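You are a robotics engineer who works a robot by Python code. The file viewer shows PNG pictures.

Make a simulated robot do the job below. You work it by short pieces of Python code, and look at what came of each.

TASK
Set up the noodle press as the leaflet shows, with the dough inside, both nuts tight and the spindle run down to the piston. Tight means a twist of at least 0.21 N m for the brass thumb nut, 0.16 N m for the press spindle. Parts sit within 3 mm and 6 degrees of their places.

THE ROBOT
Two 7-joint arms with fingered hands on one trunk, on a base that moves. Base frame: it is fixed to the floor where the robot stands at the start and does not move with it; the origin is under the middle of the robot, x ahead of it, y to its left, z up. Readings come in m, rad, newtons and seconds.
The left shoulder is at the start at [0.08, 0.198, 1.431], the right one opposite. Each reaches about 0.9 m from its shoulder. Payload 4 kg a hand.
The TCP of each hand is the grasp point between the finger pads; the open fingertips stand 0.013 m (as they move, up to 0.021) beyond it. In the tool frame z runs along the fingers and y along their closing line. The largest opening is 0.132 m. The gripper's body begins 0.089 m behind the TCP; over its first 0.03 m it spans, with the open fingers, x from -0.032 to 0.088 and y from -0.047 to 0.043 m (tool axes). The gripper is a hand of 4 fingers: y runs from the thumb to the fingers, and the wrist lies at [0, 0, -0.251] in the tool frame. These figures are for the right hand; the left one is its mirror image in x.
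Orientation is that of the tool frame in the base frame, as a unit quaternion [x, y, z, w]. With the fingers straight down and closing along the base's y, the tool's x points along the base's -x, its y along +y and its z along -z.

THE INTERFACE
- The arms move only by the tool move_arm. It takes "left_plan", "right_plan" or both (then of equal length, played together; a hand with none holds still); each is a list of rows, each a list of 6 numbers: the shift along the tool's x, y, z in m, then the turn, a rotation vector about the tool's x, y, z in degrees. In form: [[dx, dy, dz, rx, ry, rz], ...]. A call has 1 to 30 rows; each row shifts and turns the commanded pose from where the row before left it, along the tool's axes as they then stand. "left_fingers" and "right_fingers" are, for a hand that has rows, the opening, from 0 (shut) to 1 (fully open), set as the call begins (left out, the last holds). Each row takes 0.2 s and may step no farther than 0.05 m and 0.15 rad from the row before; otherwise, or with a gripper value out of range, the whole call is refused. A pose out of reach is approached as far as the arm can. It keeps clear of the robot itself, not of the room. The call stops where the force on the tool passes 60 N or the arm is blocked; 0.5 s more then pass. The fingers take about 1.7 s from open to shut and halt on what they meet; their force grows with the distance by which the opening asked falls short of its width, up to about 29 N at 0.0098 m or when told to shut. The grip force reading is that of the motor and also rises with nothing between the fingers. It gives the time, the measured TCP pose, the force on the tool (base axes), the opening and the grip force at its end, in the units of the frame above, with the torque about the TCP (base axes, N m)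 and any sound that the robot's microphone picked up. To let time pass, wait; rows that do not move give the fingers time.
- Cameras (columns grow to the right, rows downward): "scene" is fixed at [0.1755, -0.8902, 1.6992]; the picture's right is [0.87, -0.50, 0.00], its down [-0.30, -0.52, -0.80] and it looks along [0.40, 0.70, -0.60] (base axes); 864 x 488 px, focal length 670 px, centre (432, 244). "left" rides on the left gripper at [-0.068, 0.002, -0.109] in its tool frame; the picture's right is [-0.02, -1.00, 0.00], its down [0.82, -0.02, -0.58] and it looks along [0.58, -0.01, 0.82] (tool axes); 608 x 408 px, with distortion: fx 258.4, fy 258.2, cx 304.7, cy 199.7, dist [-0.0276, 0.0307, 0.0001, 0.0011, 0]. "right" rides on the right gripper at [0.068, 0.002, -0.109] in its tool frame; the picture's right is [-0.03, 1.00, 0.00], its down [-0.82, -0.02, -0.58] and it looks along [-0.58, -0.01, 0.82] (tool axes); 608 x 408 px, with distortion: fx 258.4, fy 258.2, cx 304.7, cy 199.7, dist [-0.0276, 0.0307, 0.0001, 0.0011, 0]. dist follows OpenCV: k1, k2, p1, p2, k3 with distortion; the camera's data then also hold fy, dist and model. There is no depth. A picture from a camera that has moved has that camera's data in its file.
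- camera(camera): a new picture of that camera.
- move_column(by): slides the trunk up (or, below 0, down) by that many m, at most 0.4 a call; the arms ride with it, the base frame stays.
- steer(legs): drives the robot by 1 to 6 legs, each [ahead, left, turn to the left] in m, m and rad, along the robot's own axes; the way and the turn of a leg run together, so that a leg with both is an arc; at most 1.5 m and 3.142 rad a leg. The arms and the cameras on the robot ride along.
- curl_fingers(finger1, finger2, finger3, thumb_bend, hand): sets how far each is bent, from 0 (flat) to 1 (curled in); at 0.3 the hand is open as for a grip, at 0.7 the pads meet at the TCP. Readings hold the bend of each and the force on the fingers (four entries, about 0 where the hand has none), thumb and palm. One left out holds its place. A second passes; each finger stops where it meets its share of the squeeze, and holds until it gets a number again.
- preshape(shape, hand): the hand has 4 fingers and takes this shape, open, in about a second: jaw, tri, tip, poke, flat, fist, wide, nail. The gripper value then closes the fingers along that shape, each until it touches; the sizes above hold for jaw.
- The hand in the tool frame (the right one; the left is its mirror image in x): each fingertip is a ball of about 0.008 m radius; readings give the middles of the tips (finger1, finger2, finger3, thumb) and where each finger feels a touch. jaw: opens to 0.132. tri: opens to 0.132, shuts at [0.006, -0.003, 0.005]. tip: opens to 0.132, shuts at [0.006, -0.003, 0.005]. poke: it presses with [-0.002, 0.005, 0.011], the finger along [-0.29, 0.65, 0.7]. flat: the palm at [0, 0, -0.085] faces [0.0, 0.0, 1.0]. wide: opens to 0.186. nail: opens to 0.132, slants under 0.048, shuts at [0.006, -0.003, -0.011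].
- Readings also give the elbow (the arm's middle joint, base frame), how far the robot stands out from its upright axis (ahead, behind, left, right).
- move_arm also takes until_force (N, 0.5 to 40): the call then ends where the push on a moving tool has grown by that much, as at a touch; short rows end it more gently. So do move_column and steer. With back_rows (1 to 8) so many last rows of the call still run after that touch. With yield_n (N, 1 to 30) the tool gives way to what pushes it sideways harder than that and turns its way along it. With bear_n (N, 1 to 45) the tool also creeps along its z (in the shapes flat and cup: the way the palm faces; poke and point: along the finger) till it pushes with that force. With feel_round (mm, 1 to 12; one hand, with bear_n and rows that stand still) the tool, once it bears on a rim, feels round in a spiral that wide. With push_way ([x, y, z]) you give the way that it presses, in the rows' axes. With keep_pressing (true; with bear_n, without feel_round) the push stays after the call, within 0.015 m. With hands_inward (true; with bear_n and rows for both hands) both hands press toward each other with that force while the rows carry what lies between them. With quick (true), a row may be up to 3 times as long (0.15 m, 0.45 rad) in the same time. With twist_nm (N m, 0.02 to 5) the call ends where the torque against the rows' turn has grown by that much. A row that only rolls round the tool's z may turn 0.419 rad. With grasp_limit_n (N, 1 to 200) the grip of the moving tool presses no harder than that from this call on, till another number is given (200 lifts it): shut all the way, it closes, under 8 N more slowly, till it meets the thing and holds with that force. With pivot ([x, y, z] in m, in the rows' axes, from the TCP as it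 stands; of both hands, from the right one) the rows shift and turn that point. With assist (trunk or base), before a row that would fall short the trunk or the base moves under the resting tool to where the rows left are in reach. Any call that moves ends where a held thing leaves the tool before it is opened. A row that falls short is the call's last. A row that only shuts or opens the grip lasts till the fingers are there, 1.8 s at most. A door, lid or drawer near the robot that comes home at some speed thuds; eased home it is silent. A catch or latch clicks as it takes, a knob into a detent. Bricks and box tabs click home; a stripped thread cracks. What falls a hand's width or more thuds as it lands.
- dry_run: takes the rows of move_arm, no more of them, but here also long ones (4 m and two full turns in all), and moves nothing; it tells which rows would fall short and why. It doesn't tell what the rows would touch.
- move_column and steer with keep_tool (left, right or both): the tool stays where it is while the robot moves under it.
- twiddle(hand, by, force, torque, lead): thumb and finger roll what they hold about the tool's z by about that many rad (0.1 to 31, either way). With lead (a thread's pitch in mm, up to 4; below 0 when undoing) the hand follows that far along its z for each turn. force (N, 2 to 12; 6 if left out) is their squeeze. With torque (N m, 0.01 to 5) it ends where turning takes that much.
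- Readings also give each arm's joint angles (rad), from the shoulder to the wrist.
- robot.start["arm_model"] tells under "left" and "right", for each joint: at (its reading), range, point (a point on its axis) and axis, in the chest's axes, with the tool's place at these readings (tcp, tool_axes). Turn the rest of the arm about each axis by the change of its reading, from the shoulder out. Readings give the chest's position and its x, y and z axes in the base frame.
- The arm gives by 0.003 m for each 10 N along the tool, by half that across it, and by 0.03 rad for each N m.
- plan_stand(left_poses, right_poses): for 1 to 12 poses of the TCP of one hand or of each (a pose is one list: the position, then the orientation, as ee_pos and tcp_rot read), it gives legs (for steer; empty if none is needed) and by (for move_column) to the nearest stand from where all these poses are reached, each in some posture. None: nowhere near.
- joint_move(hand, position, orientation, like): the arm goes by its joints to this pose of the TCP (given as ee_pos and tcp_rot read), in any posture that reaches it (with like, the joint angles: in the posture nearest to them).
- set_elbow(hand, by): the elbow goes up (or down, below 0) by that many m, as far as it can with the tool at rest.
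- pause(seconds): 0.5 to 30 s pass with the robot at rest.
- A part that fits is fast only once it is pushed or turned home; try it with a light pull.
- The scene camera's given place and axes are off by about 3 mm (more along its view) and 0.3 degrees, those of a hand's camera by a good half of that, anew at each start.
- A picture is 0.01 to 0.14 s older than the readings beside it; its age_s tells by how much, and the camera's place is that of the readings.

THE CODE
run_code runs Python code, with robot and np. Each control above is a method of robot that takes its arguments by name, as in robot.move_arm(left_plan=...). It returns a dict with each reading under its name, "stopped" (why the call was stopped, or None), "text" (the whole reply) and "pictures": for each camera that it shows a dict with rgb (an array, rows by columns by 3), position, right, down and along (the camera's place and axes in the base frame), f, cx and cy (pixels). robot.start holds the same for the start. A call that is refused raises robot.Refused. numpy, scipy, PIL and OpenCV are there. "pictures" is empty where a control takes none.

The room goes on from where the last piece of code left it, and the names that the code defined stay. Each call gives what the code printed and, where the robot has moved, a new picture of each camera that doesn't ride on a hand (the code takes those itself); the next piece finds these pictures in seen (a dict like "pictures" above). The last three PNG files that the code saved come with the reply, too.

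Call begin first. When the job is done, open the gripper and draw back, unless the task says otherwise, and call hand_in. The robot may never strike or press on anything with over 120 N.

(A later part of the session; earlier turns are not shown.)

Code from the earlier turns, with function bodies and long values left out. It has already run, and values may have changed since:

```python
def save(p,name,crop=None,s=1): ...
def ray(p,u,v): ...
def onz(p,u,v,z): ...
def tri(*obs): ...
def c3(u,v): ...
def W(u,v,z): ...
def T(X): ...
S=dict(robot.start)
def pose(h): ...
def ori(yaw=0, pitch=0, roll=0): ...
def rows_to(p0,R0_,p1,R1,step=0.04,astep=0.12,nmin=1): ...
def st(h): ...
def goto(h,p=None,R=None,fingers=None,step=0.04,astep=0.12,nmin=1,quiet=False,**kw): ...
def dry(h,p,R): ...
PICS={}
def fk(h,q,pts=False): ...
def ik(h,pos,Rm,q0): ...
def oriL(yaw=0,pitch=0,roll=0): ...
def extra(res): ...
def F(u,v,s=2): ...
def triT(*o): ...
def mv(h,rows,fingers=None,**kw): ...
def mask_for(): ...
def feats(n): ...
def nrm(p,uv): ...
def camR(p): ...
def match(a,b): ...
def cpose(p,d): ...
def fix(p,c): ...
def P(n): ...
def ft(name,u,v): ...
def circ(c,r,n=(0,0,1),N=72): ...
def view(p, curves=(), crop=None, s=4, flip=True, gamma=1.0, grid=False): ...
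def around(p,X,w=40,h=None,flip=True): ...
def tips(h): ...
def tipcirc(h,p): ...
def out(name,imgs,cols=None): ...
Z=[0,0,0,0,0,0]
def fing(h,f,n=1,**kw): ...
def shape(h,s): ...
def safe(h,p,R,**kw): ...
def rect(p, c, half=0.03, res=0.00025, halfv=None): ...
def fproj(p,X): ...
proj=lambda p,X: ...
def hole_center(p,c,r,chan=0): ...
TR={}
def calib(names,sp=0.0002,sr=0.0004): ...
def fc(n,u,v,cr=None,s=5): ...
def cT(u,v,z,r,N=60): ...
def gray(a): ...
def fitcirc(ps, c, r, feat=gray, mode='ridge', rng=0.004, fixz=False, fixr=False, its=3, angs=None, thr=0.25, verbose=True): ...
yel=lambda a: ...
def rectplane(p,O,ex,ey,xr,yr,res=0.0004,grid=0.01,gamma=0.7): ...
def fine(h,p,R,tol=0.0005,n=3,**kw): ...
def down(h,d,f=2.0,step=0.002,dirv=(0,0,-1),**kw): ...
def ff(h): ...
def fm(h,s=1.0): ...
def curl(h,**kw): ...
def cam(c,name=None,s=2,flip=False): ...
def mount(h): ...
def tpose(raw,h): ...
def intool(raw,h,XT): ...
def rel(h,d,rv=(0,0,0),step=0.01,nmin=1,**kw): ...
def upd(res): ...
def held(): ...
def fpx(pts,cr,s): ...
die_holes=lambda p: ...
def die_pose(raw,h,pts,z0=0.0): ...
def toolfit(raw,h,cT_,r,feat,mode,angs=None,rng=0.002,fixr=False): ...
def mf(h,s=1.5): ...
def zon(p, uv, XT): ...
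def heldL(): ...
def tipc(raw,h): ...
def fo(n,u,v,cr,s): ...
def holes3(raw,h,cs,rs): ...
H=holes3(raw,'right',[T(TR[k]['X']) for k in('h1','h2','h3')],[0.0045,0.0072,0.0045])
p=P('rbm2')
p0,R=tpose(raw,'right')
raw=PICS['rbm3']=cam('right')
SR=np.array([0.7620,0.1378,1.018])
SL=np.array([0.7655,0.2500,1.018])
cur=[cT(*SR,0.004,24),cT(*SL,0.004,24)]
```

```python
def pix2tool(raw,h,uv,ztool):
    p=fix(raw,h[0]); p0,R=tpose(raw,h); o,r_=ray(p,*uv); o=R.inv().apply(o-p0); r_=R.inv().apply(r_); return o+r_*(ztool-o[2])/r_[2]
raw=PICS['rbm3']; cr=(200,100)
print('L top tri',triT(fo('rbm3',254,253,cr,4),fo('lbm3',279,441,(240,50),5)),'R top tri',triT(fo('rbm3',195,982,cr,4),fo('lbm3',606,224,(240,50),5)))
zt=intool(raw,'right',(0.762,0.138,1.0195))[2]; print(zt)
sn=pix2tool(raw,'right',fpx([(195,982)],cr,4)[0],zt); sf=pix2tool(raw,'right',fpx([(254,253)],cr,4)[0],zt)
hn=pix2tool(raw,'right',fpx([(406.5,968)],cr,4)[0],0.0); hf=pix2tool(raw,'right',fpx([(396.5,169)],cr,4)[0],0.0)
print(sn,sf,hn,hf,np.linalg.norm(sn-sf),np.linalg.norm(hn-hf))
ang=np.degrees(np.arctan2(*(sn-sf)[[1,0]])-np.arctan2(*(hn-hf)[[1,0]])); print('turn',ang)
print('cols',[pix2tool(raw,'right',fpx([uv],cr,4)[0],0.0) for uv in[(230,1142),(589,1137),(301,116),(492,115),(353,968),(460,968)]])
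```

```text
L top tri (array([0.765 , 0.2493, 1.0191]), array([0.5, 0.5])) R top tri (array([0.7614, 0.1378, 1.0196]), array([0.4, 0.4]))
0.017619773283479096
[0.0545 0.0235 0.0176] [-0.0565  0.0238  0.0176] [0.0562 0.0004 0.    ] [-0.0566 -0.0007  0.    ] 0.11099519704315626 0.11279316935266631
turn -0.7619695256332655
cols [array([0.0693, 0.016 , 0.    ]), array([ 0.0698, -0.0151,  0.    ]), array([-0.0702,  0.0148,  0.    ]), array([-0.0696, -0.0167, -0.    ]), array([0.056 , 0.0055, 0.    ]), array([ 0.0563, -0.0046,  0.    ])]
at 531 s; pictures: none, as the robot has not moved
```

```python
rel('right',[-0.0014,0.0238,0],step=0.006)
rel('right',[0,0,0.002],rv=[0,0,-0.7])
raw=PICS['rbm4']=cam('right'); PICS['lbm4']=cam('left')
out('a',[view(P('rbm4'),[],(260,300,345,400),8,gamma=0.8),view(P('lbm4'),[],(240,50,400,200),5,gamma=0.7)])
```

```text
right t=531.9 T [0.7634 0.1941 1.0369] zax [ 0.0012 -0.0016 -1.    ] yaw 88.2 F [-0.2 -0.1 -4. ] M [-0.034 -0.012 -0.03 ] gap 0.0272 grip 14.0 stop None
right t=532.6 T [0.7643 0.1932 1.0335] zax [-0.0016 -0.0012 -1.    ] yaw 88.6 F [-0.3  0.5 -5.4] M [-0.012 -0.007  0.02 ] gap 0.0272 grip 13.7 stop None
at 533 s; pictures: scene, a.png
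```

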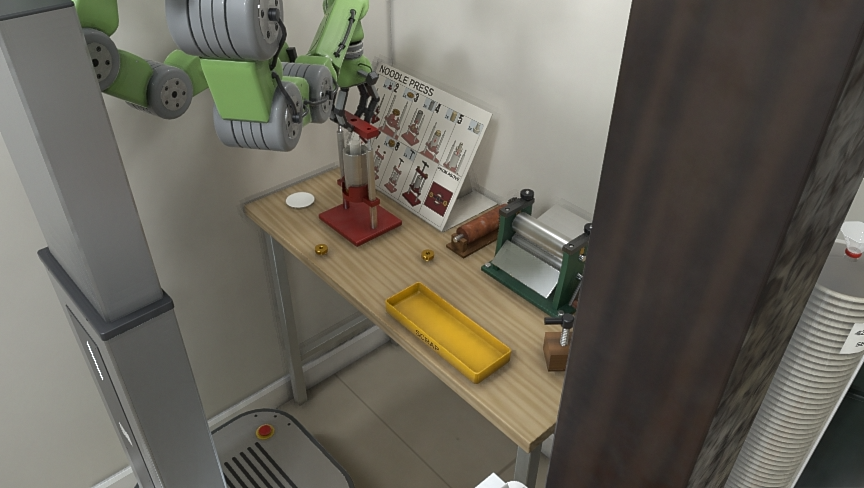

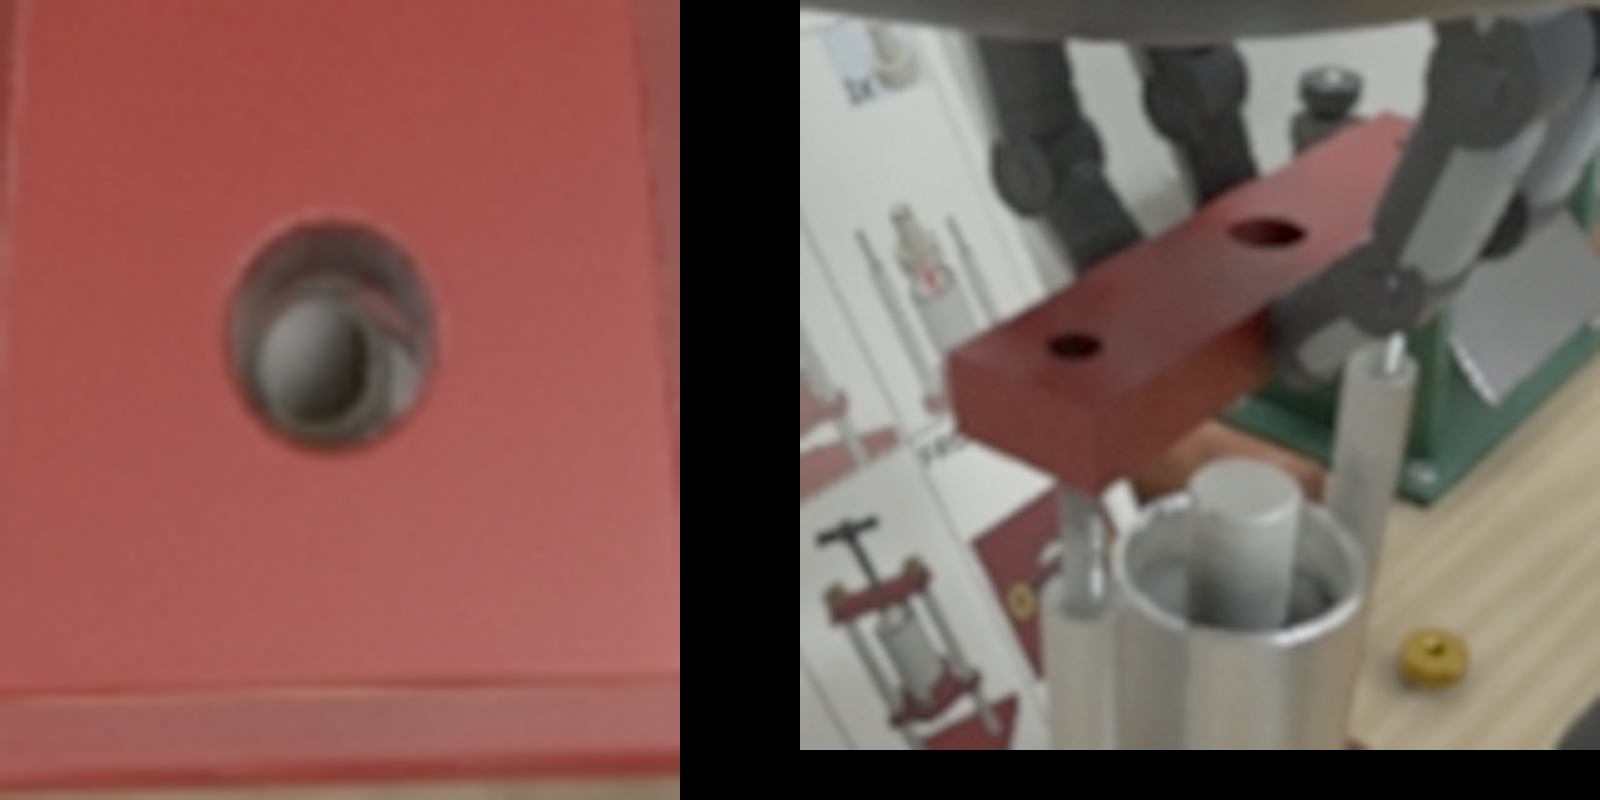

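```python
print(pix2tool(raw,'right',fpx([(317,360)],(260,300),8)[0],0.0156),pix2tool(raw,'right',fpx([(331,335)],(260,300),8)[0],0.0))
rel('right',[0,0.0005,0])
res=down('right',0.015,2.5,0.001); mf('right',1)
raw=PICS['rbm5']=cam('right'); PICS['lbm5']=cam('left')
out('a',[view(P('rbm5'),[],(230,110,380,400),3,gamma=0.8),view(P('lbm5'),[],(240,50,400,200),5,gamma=0.7)])
```

```text
[0.0551 0.0013 0.0156] [0.0561 0.0006 0.    ]
right t=533.3 T [0.7642 0.1932 1.0335] zax [-0.0016 -0.0012 -1.    ] yaw 88.6 F [ 0.5  1.2 -4.5] M [0.026 0.025 0.01 ] gap 0.0272 grip 13.4 stop None
right t=536.8 T [0.7648 0.1949 1.0209] zax [-0.0016 -0.0012 -1.    ] yaw 88.6 F [-0.6  0.1 -5.4] M [0. 0. 0.] gap 0.0272 grip 14.5 stop None
mean F(T) [-0.01  0.18 -4.39] M [0.005 0.019 0.03 ]
at 538 s; pictures: scene, a.png
```

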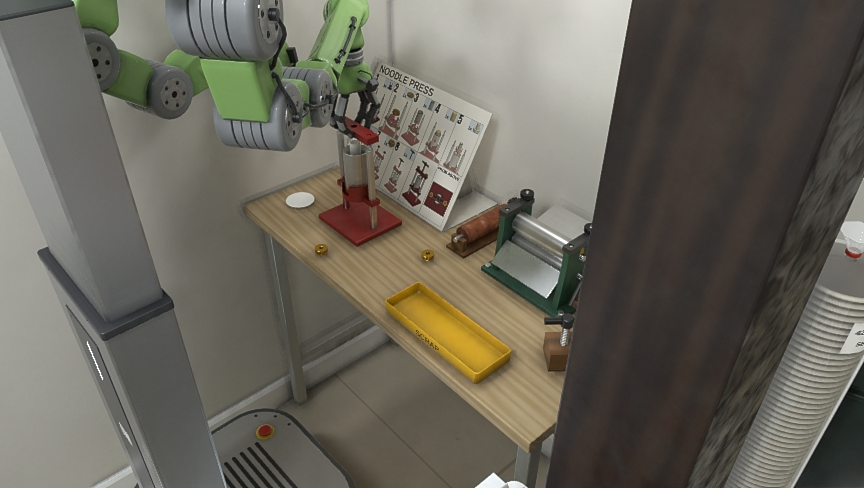

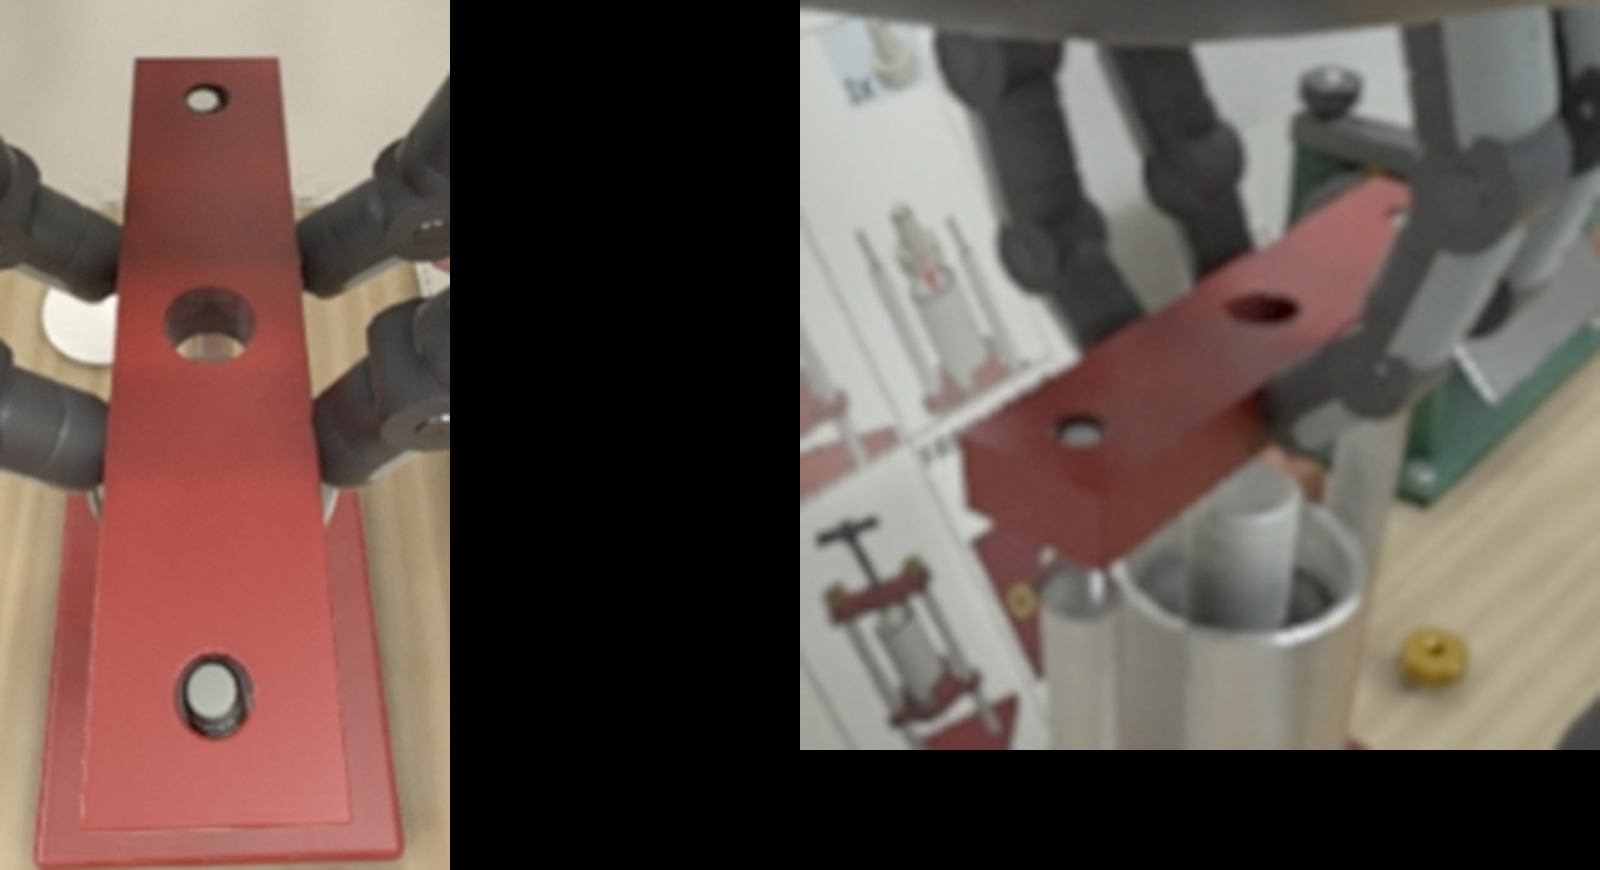

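```python
rel('right',[-0.0004,0.0005,0])
res=down('right',0.028,5.0,0.001); mf('right',1)
res=mv('right',[Z]*4,bear_n=7); st('right'); mf('right',1)
raw=PICS['rbm6']=cam('right'); PICS['lbm6']=cam('left')
out('a',[view(P('rbm6'),[],(230,80,380,400),3,gamma=0.8),view(P('lbm6'),[],(240,50,400,200),5,gamma=0.7)])
```

```text
right t=538.5 T [0.7647 0.195  1.021 ] zax [-0.0016 -0.0012 -1.    ] yaw 88.6 F [ 0.2 -0.7 -4.3] M [0.022 0.005 0.02 ] gap 0.0272 grip 14.0 stop None
  >> ["stopped in row 23 (right hand): the force on the tool changed by as much as was asked; the commanded pose now lies on the row's line, as far along as the tool got"]
right t=543.5 T [0.7627 0.1947 1.0016] zax [-0.0016 -0.0012 -1.    ] yaw 88.6 F [-0.6  0.6 -3.9] M [ 0.015 -0.024  0.02 ] gap 0.0271 grip 14.1 stop stopped in row 23 (right hand): the force on the tool changed by as much as was asked; the commanded pose now lies on the row's line, as far along as the tool got
mean F(T) [-0.08  0.14 -4.68] M [ 0.005 -0.022  0.04 ]
right t=545.8 T [0.764  0.1943 1.0016] zax [ 0.0004  0.0028 -1.    ] yaw 88.6 F [-0.3  0.3  2.7] M [-0.024 -0.015  0.03 ] gap 0.0272 grip 14.0 stop None
mean F(T) [-0.6  -0.28  2.76] M [-0.007  0.012 -0.01 ]
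at 547 s; pictures: scene, a.png
```

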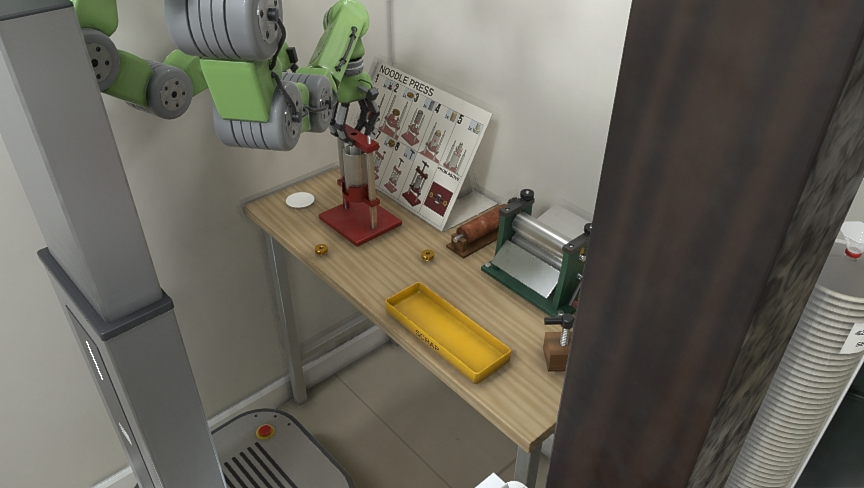

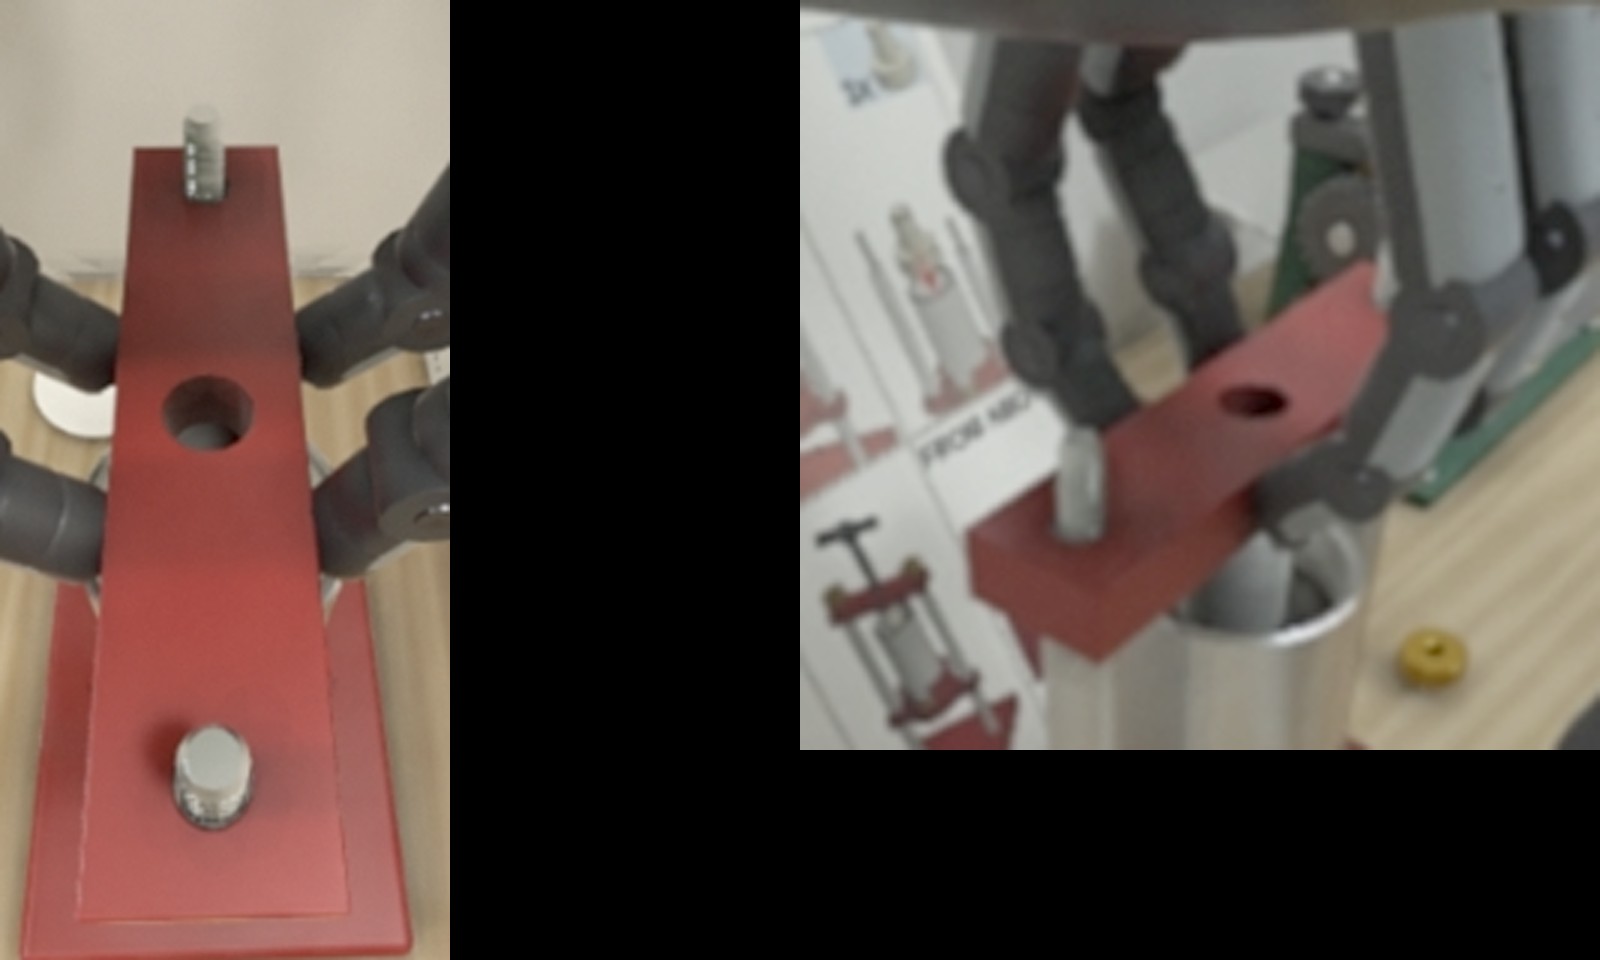

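```python
print(triT(fo('rbm6',278,147,(230,80),3),fo('lbm6',168,533,(240,50),5)))
X,e=triT(fo('rbm6',135,148,(230,80),3),fo('lbm6',299,582,(240,50),5)); print(X,e)
print('bottom',zon(P('lbm6'),fpx([(298,660)],(240,50),5)[0],X))
print('stud top',zon(P('lbm6'),fpx([(279,437)],(240,50),5)[0],(0.765,0.2495)),'stud at beam',zon(P('lbm6'),fpx([(281,533)],(240,50),5)[0],(0.765,0.2495)))
print('shoulder L',zon(P('lbm3'),fpx([(283,598)],(240,50),5)[0],(0.765,0.2495)),zon(P('rp7'),fpx([(228,337)],(230,40),6)[0],(0.765,0.2495)))
print('shoulder R',zon(P('lbm3'),fpx([(581,362)],(240,50),5)[0],(0.7618,0.1378)),zon(P('rp7'),fpx([(525,510)],(230,40),6)[0],(0.7618,0.1378)))
print('piston',zon(P('rp7'),fpx([(364,437)],(230,40),6)[0],(0.7635,0.194)),zon(P('lbm3'),fpx([(446,492)],(240,50),5)[0],(0.7635,0.194)))
```

```text
(array([0.7819, 0.2619, 1.0011]), array([0.9, 0.9]))
[0.7517 0.2615 1.003 ] [0.1 0.1]
bottom [0.752  0.2617 0.9856]
stud top [0.765  0.2495 1.0203] stud at beam [0.7649 0.2494 1.0006]
shoulder L [0.7651 0.2496 0.9858] [0.7649 0.2496 0.9845]
shoulder R [0.7623 0.138  0.9869] [0.7614 0.1381 0.9842]
piston [0.7642 0.1936 0.9795] [0.7636 0.1941 0.9802]
at 547 s; pictures: none, as the robot has not moved
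```

```python
X=T(onz(P('rb6'),*F(925,722),0.7744)); print(X,zon(P('rb6'),F(917,752),X))
rel('right',[0,0,-0.002]); fing('right',0.42)
res=down('right',-0.055,3.0,0.005)
PICS['rbm7']=cam('right')
safe('right',W(0.70,0.08,1.06),ori(50,5))
safe('right',W(0.665,0.13,0.98),ori(22,20),fingers=0.9)
safe('right',W(0.675,0.14,0.955),ori(20,33))
PICS['rbm8']=cam('right'); out('a',[view(P('rbm8'),[],(190,40,430,200),6,gamma=0.8)])
```

```text
[0.6646 0.0739 0.7744] [0.6639 0.0728 0.7613]
right t=547.5 T [0.7638 0.1946 1.0018] zax [ 0.  0. -1.] yaw 88.6 F [-0.   2.  -0.4] M [ 0.047 -0.063  0.03 ] gap 0.0272 grip 13.9 stop None
right t=553.0 T [0.7627 0.1947 1.0526] zax [ 0.0012 -0.0016 -1.    ] yaw 88.6 F [-0.3  0.3  0.4] M [ 0.037 -0.019  0.02 ] gap 0.0548 grip 0.1 stop None
right t=555.3 T [0.6987 0.0801 1.0589] zax [ 0.0594  0.0682 -0.9959] yaw 50.3 F [ 0.5 -0.6  0.7] M [-0.01   0.002  0.01 ] gap 0.0548 grip 0.0 stop None
right t=556.9 T [0.6672 0.1302 0.9811] zax [ 0.3168  0.1271 -0.9399] yaw 21.6 F [0.  0.1 0.6] M [-0.017  0.014  0.01 ] gap 0.1198 grip 0.1 stop None
right t=557.8 T [0.6737 0.1396 0.9534] zax [ 0.5141  0.1833 -0.8379] yaw 19.7 F [0.1 0.3 0.5] M [ 0.01  -0.002  0.   ] gap 0.1198 grip 0.1 stop None
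at 558 s; pictures: scene, a.png
```

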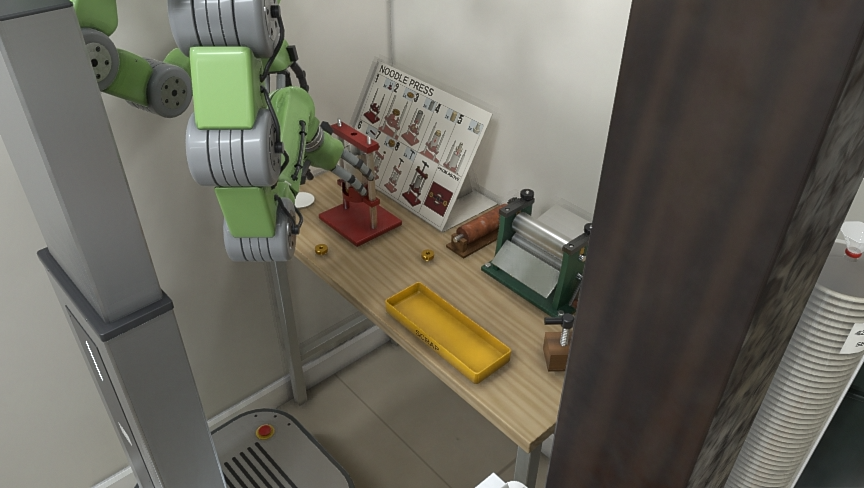

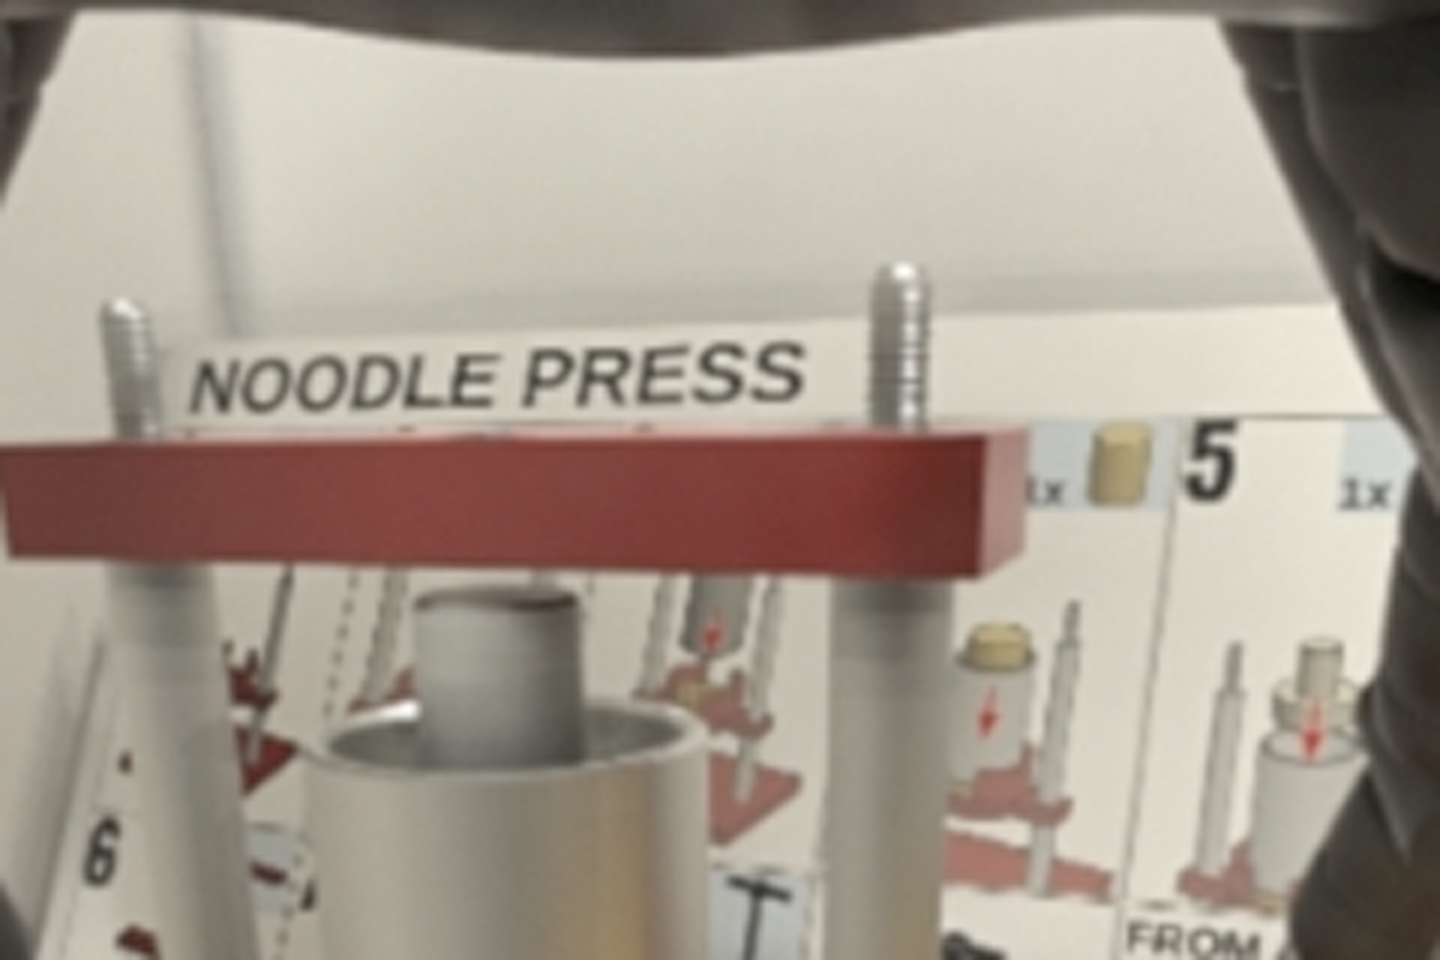

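```python
print(T(S['right_elbow']))
p=P('rbm8'); 
for nm,uv,xy in(('stud R top',(901,265),(0.7618,0.1378)),('stud R base',(898,428),(0.7618,0.1378)),('stud L top',(122,300),(0.765,0.2495)),('piston',(498,598),(0.7635,0.194))): print(nm,zon(p,fpx([uv],(190,40),6)[0],xy))
g=gray(p['rgb'])[::-1,::-1]; print(g[88:112,339:344].mean(1).round())
safe('right',W(0.66,0.08,0.99),ori(20,15),fingers=0.34)
safe('right',W(0.74,-0.03,0.95),ori(30,0))
safe('right',W(0.7869,-0.0235,0.83),ori(30,0))
raw=PICS['rn4']=cam('right')
x=toolfit(raw,'right',(0.7869,-0.0235,0.7755),0.015,yel,'down',rng=0.003)
out('a',[view(P('rn4'),[cT(*x[:3],x[3])],(200,160,410,340),5)])
```

```text
[ 0.3411 -0.1304  1.1135]
stud R top [0.7617 0.1385 1.0195]
stud R base [0.7617 0.1382 1.0014]
stud L top [0.7646 0.2501 1.0194]
piston [0.7636 0.1939 0.9796]
[163. 173. 146. 143. 133. 131. 152. 147. 141. 125. 145. 123. 142. 145. 148. 112. 140. 127. 125. 146. 160. 139. 123. 121.]
right t=559.6 T [0.6622 0.0795 0.9903] zax [ 0.239   0.0902 -0.9668] yaw 20.5 F [-0.2  0.1 -0.1] M [-0.024 -0.015  0.   ] gap 0.0463 grip 0.1 stop None
right t=560.9 T [ 0.7396 -0.0316  0.9506] zax [-0.0028  0.0056 -1.    ] yaw 30.0 F [ 0.7  0.9 -0.6] M [0.058 0.027 0.02 ] gap 0.0449 grip 0.1 stop None
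right t=562.2 T [ 0.7843 -0.0211  0.8291] zax [-0.0017 -0.0023 -1.    ] yaw 30.2 F [0.  0.1 0.4] M [-0.01   0.002  0.01 ] gap 0.0449 grip 0.0 stop None
fit [ 0.7861 -0.0233  0.7755  0.0155] n 72 med res mm 0.46
  in tool [ 0.0014 -0.0022  0.0546]
at 562 s; pictures: scene, a.png
```

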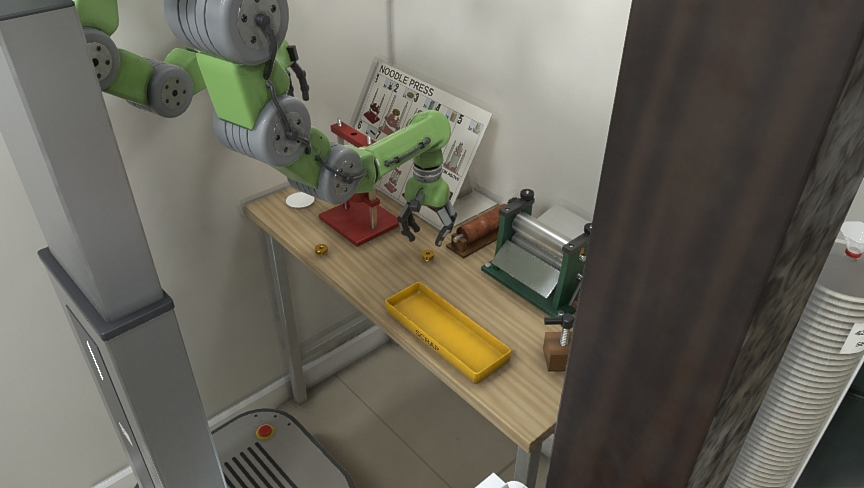

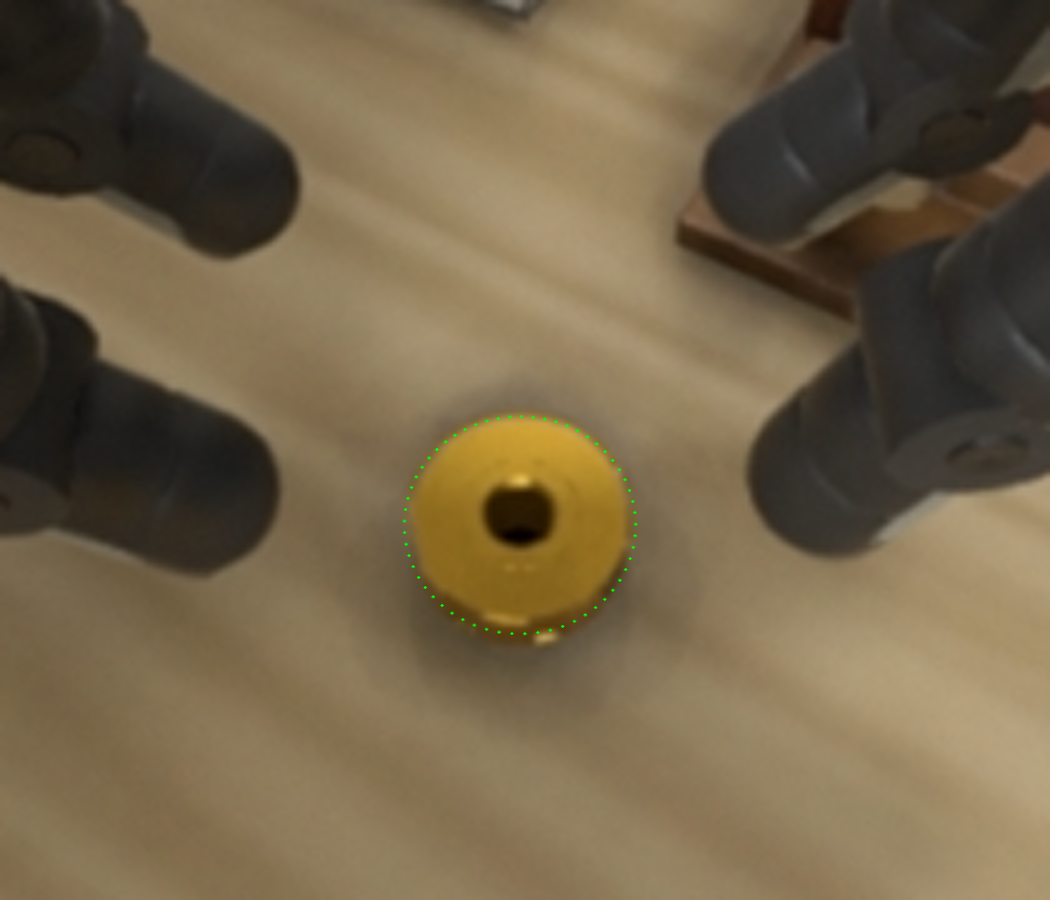

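```python
d=intool(raw,'right',T(onz(P('rn4'),*fpx([(519,511)],(200,160),5)[0],0.7755))); print(d)
rel('right',[d[0]+0.0006,d[1],0],fingers=0.24)
res=down('right',0.045,3.0,0.004)
res=down('right',0.015,2.0,0.001)
rel('right',[0,0,-0.0015])
ims=[view(fix(cam('right'),'r'),[],(220,140,390,300),4,gamma=0.8)]
res=mv('right',[Z]*3,0.0,grasp_limit_n=10); st('right'); ff('right');print(S['right_touch'])
rel('right',[0,0,-0.008],step=0.002); mf('right',3); ff('right');print(S['right_touch'])
raw=PICS['rn5']=cam('right'); ims.append(view(P('rn5'),[],(220,140,390,300),4,gamma=0.8)); out('a',ims)
```

```text
[ 0.0002 -0.0022  0.0546]
right t=562.9 T [ 0.7871 -0.0242  0.8286] zax [ 0.0037  0.0026 -1.    ] yaw 30.0 F [0.4 0.1 0.8] M [-0.     0.041  0.   ] gap 0.0327 grip 4.9 stop None
right t=565.7 T [ 0.7877 -0.0244  0.784 ] zax [ 0.002   0.0003 -1.    ] yaw 30.0 F [ 0.3 -0.2  0.4] M [-0.007  0.012 -0.02 ] gap 0.0322 grip 0.0 stop None
  >> ["stopped in row 13 (right hand): the force on the tool changed by as much as was asked; the commanded pose now lies on the row's line, as far along as the tool got"]
right t=568.7 T [ 0.7874 -0.0244  0.7752] zax [ 0.0037  0.0026 -1.    ] yaw 30.0 F [-0.1  0.3  0. ] M [0.014 0.017 0.04 ] gap 0.0325 grip 0.1 stop stopped in row 13 (right hand): the force on the tool changed by as much as was asked; the commanded pose now lies on the row's line, as far along as the tool got
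right t=569.2 T [ 0.7873 -0.0231  0.7786] zax [ 0.0037  0.0026 -1.    ] yaw 30.0 F [ 0.4 -0.2  0.3] M [-0.01   0.002  0.03 ] gap 0.0325 grip 0.1 stop None
right t=571.3 T [ 0.7872 -0.023   0.7783] zax [ 0.0037  0.0026 -1.    ] yaw 30.0 F [0.2 0.4 0. ] M [-0.012  0.034  0.03 ] gap 0.0025 grip 7.0 stop None
right tips [[0.018, 0.0079, 0.0054], [-0.0179, 0.0071, 0.0041], [-0.0179, -0.0064, 0.0036], [0.0187, -0.0053, 0.0043]] ff [6.4, 6.1, 7.0, 0.0, 7.2, 0.0] bend [0.7, 0.7, 0.71, 0.71]
[[0.0137, 0.0061, 0.0037], [-0.0137, 0.005, 0.0035], [-0.013, -0.0047, 0.0041], [0.0147, -0.0021, 0.0039]]
right t=572.6 T [ 0.7868 -0.0237  0.7859] zax [ 0.0037  0.0026 -1.    ] yaw 30.0 F [-0.1  0.1 -1.5] M [ 0.015 -0.024  0.   ] gap 0.002 grip 10.1 stop None
mean F(T) [-0.06  0.08 -0.61] M [-0.005 -0.019  0.   ]
right tips [[0.0181, 0.007, 0.0042], [-0.0179, 0.0071, 0.0041], [-0.0179, -0.0064, 0.0036], [0.0191, -0.0057, 0.0039]] ff [9.3, 9.4, 8.5, 0.0, 10.9, 0.0] bend [0.71, 0.71, 0.71, 0.71]
[[0.0157, 0.0037, 0.0039], [-0.0154, 0.0034, 0.0037], [-0.0139, -0.0032, 0.0032], [0.0149, -0.0022, 0.0042]]
at 576 s; pictures: scene, a.png
```

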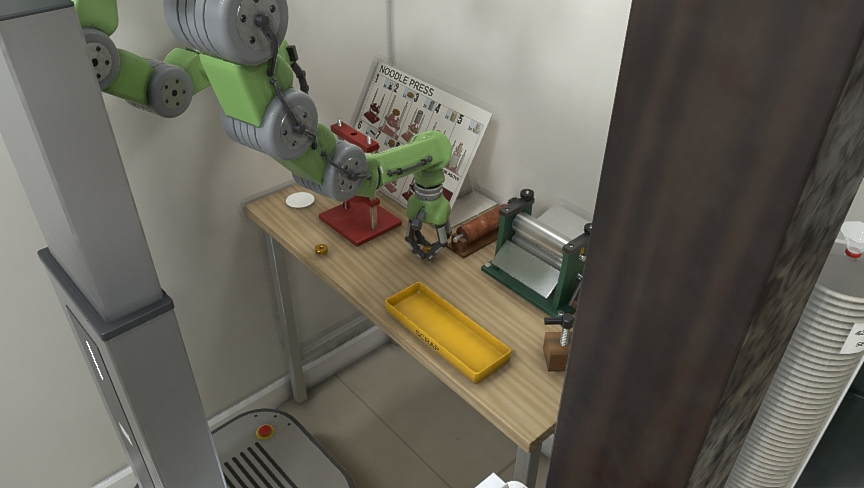

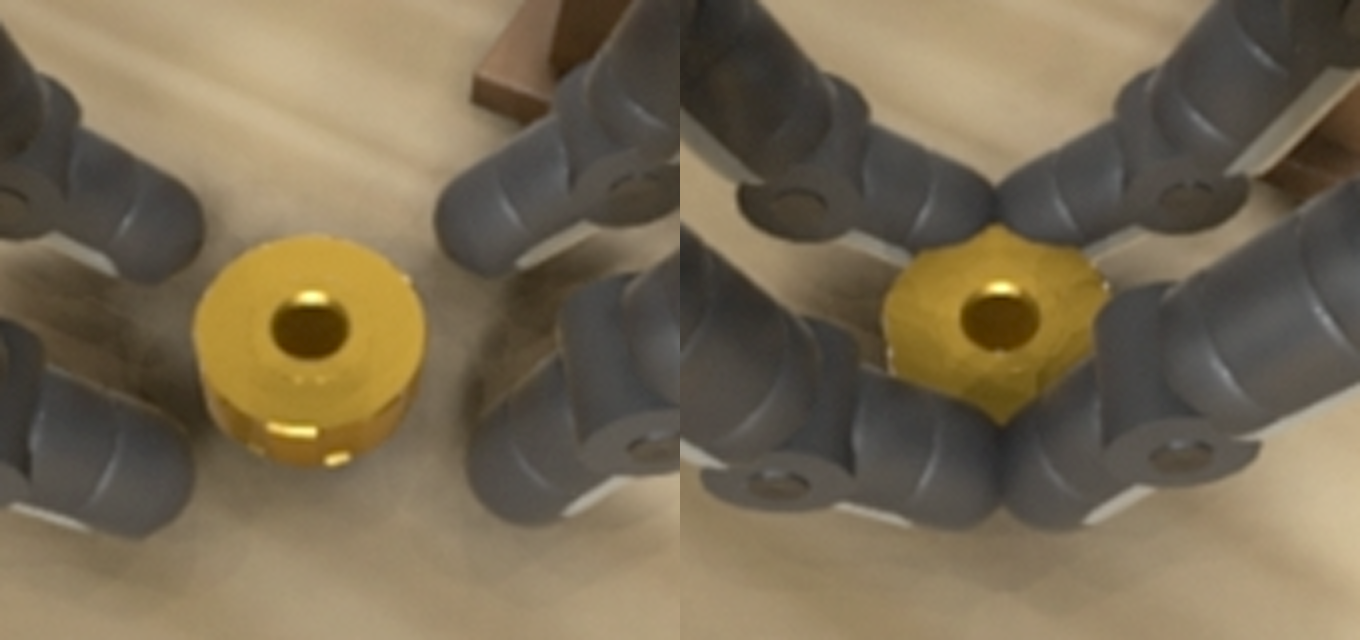

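```python
res=down('right',0.012,2.0,0.001)
fing('right',0.22)
res=down('right',0.008,2.0,0.001)
res=mv('right',[Z]*3,0.0,grasp_limit_n=10,bear_n=1.5); st('right'); ff('right');print(S['right_touch'])
rel('right',[0,0,-0.008],step=0.002); mf('right',3); ff('right');print(S['right_touch'])
raw=PICS['rn5']=cam('right'); out('a',[view(P('rn5'),[],(220,140,390,300),6,gamma=0.8)])
```

```text
>> ["stopped in row 12 (right hand): the force on the tool changed by as much as was asked; the commanded pose now lies on the row's line, as far along as the tool got"]
right t=578.6 T [ 0.7879 -0.023   0.7782] zax [ 0.0037  0.0026 -1.    ] yaw 30.0 F [-0.4  0.1 -1.3] M [-0.027  0.017 -0.01 ] gap 0.0021 grip 10.4 stop stopped in row 12 (right hand): the force on the tool changed by as much as was asked; the commanded pose now lies on the row's line, as far along as the tool got
  >> ["stopped in row 7 (right hand): the force on the tool changed by as much as was asked; the commanded pose now lies on the row's line, as far along as the tool got"]
right t=582.1 T [ 0.7888 -0.0246  0.7754] zax [ 0.0037  0.0026 -1.    ] yaw 30.0 F [ 1.1 -0.1  0.6] M [0.007 0.029 0.02 ] gap 0.0309 grip 0.0 stop stopped in row 7 (right hand): the force on the tool changed by as much as was asked; the commanded pose now lies on the row's line, as far along as the tool got
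right t=585.5 T [ 0.7884 -0.0245  0.7755] zax [ 0.0037  0.0026 -1.    ] yaw 30.0 F [-0.7  0.7  1.9] M [-0.017  0.014  0.04 ] gap 0.0002 grip 10.3 stop None
right tips [[0.0176, 0.0061, 0.0046], [-0.0179, 0.0055, 0.0047], [-0.0183, -0.0041, 0.0052], [0.0187, -0.004, 0.0038]] ff [11.1, 9.7, 10.3, 0.1, 9.2, 0.0] bend [0.71, 0.71, 0.71, 0.7]
[[0.0136, 0.0034, 0.0046], [-0.014, 0.0027, 0.0051], [-0.0136, -0.002, 0.005], [0.0152, -0.0024, 0.0036]]
right t=586.6 T [ 0.7871 -0.0244  0.7824] zax [ 0.0037  0.0026 -1.    ] yaw 30.0 F [-0.5  0.2 -0.8] M [ 0.015 -0.024 -0.02 ] gap 0.0002 grip 9.8 stop None
mean F(T) [-0.07 -0.02 -0.73] M [0.024 0.015 0.   ]
right tips [[0.0176, 0.0061, 0.0046], [-0.0179, 0.0055, 0.0047], [-0.0183, -0.0041, 0.0052], [0.0187, -0.004, 0.0038]] ff [10.9, 9.6, 10.4, 0.0, 9.2, 0.0] bend [0.71, 0.71, 0.71, 0.7]
[[0.0141, 0.0042, 0.0049], [-0.0142, 0.0011, 0.0053], [-0.014, -0.0016, 0.0051], [0.0148, -0.0018, 0.0039]]
at 590 s; pictures: scene, a.png
```

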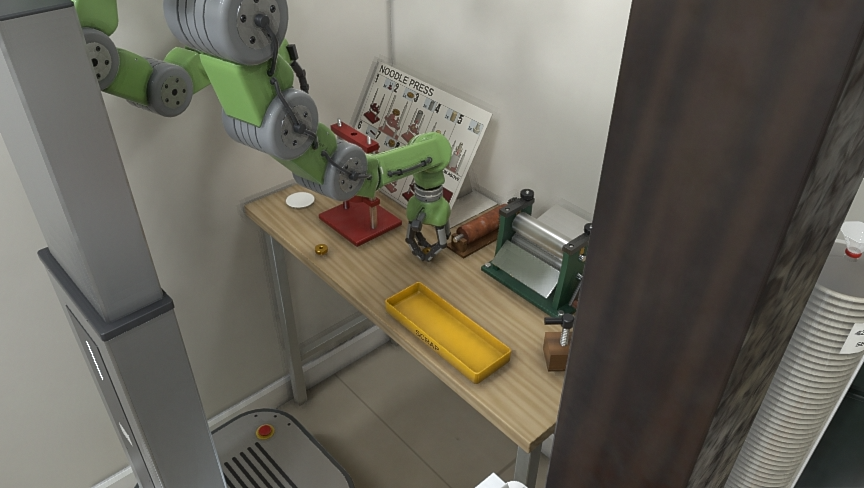

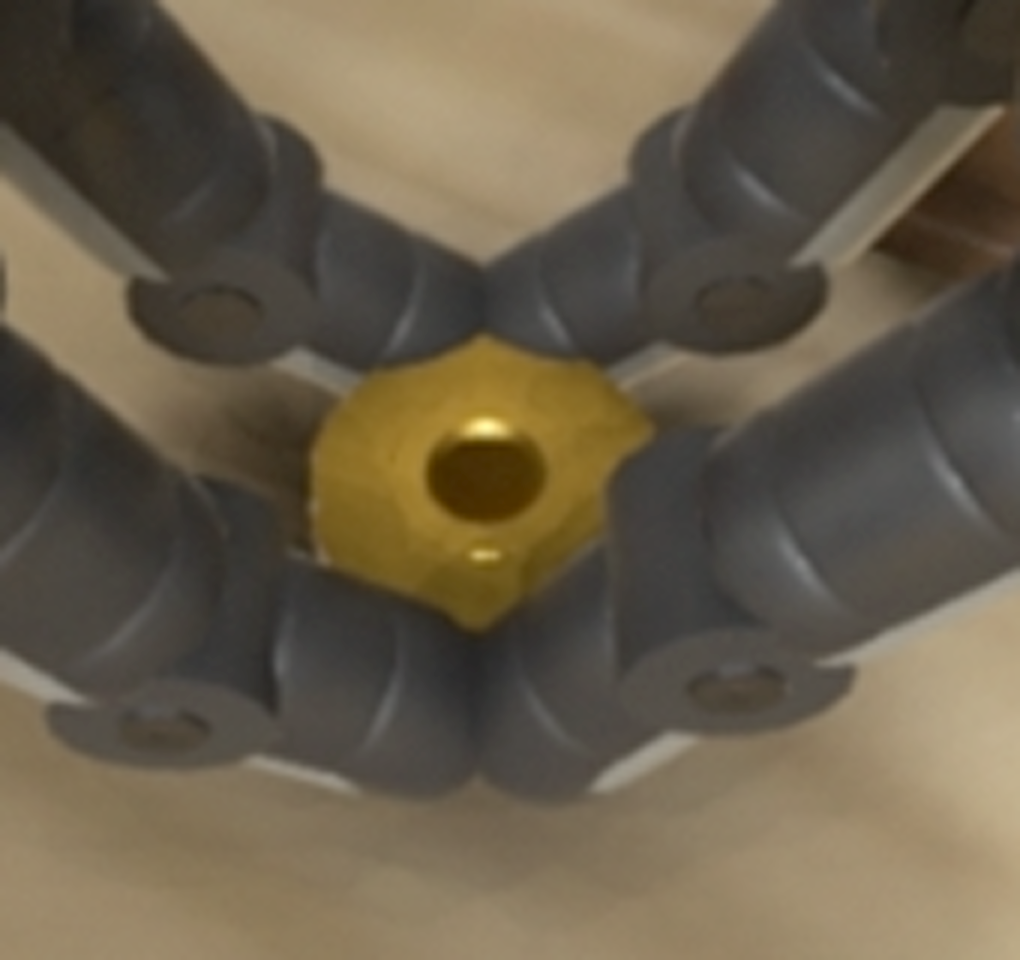

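```python
NT=pix2tool(raw,'right',fpx([(486,469)],(220,140),6)[0],0.0); print(NT)
SR=np.array([0.7618,0.1382,1.0195]); SL=np.array([0.7650,0.2497,1.0195])
def allow(res): return [x for x in res['text'].split('\n') if 'joints allow' in x]
for tgt,yw,stp in(((0.785,-0.025,0.86),30,0.012),((0.77,-0.01,1.065),100,0.025),((0.765,0.03,1.065),175,0.025),((SR[0],SR[1],1.065),245,0.015)):
    r_=safe('right',W(*tgt),ori(yw),step=stp,astep=0.14); cam('right')
    if r_ is None or not held(): break
    print(allow(r_))
ff('right')
raw=PICS['rn6']=cam('right'); PICS['ln6']=cam('left')
cur=[cT(*SR,0.004,24)]
out('a',[view(P('rn6'),cur,(220,140,390,340),4,gamma=0.8),view(P('ln6'),cur,(280,30,420,190),5,gamma=0.8)])
```

```text
[ 0.0004 -0.0005  0.    ]
right t=592.1 T [ 0.786  -0.024   0.8607] zax [-0.0028 -0.0085 -1.    ] yaw 30.0 F [-0.4 -0.3 -1.3] M [ 0.012 -0.034  0.   ] gap 0.0002 grip 10.0 stop None
["right joints allow a turn about the tool's z of: [2.269, -3.665]"]
right t=594.3 T [ 0.7716 -0.0107  1.0645] zax [ 0.0057  0.0026 -1.    ] yaw 99.8 F [ 0.3  0.8 -0.5] M [-0.01   0.044 -0.01 ] gap 0.0002 grip 10.0 stop None
["right joints allow a turn about the tool's z of: [4.189, -2.269]"]
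right t=596.8 T [0.7626 0.0303 1.0634] zax [-0.0066 -0.003  -1.    ] yaw 175.0 F [ 0.2 -0.5 -0.2] M [0.012 0.007 0.   ] gap 0.0002 grip 9.5 stop None
["right joints allow a turn about the tool's z of: [5.411, -1.047]"]
right t=599.6 T [0.7618 0.1374 1.0649] zax [ 0.0063  0.0053 -1.    ] yaw -115.3 F [-0.5  0.7  0.6] M [-0.005  0.022 -0.01 ] gap 0.0002 grip 10.4 stop None
["right joints allow a turn about the tool's z of: [6.283, 0.0]"]
right tips [[0.0176, 0.0061, 0.0046], [-0.0183, 0.0024, 0.0043], [-0.0183, -0.0041, 0.0052], [0.0193, -0.0039, 0.0039]] ff [15.8, 12.7, 14.6, 0.1, 11.4, 0.1] bend [0.71, 0.72, 0.72, 0.7]
at 600 s; pictures: scene, a.png
```

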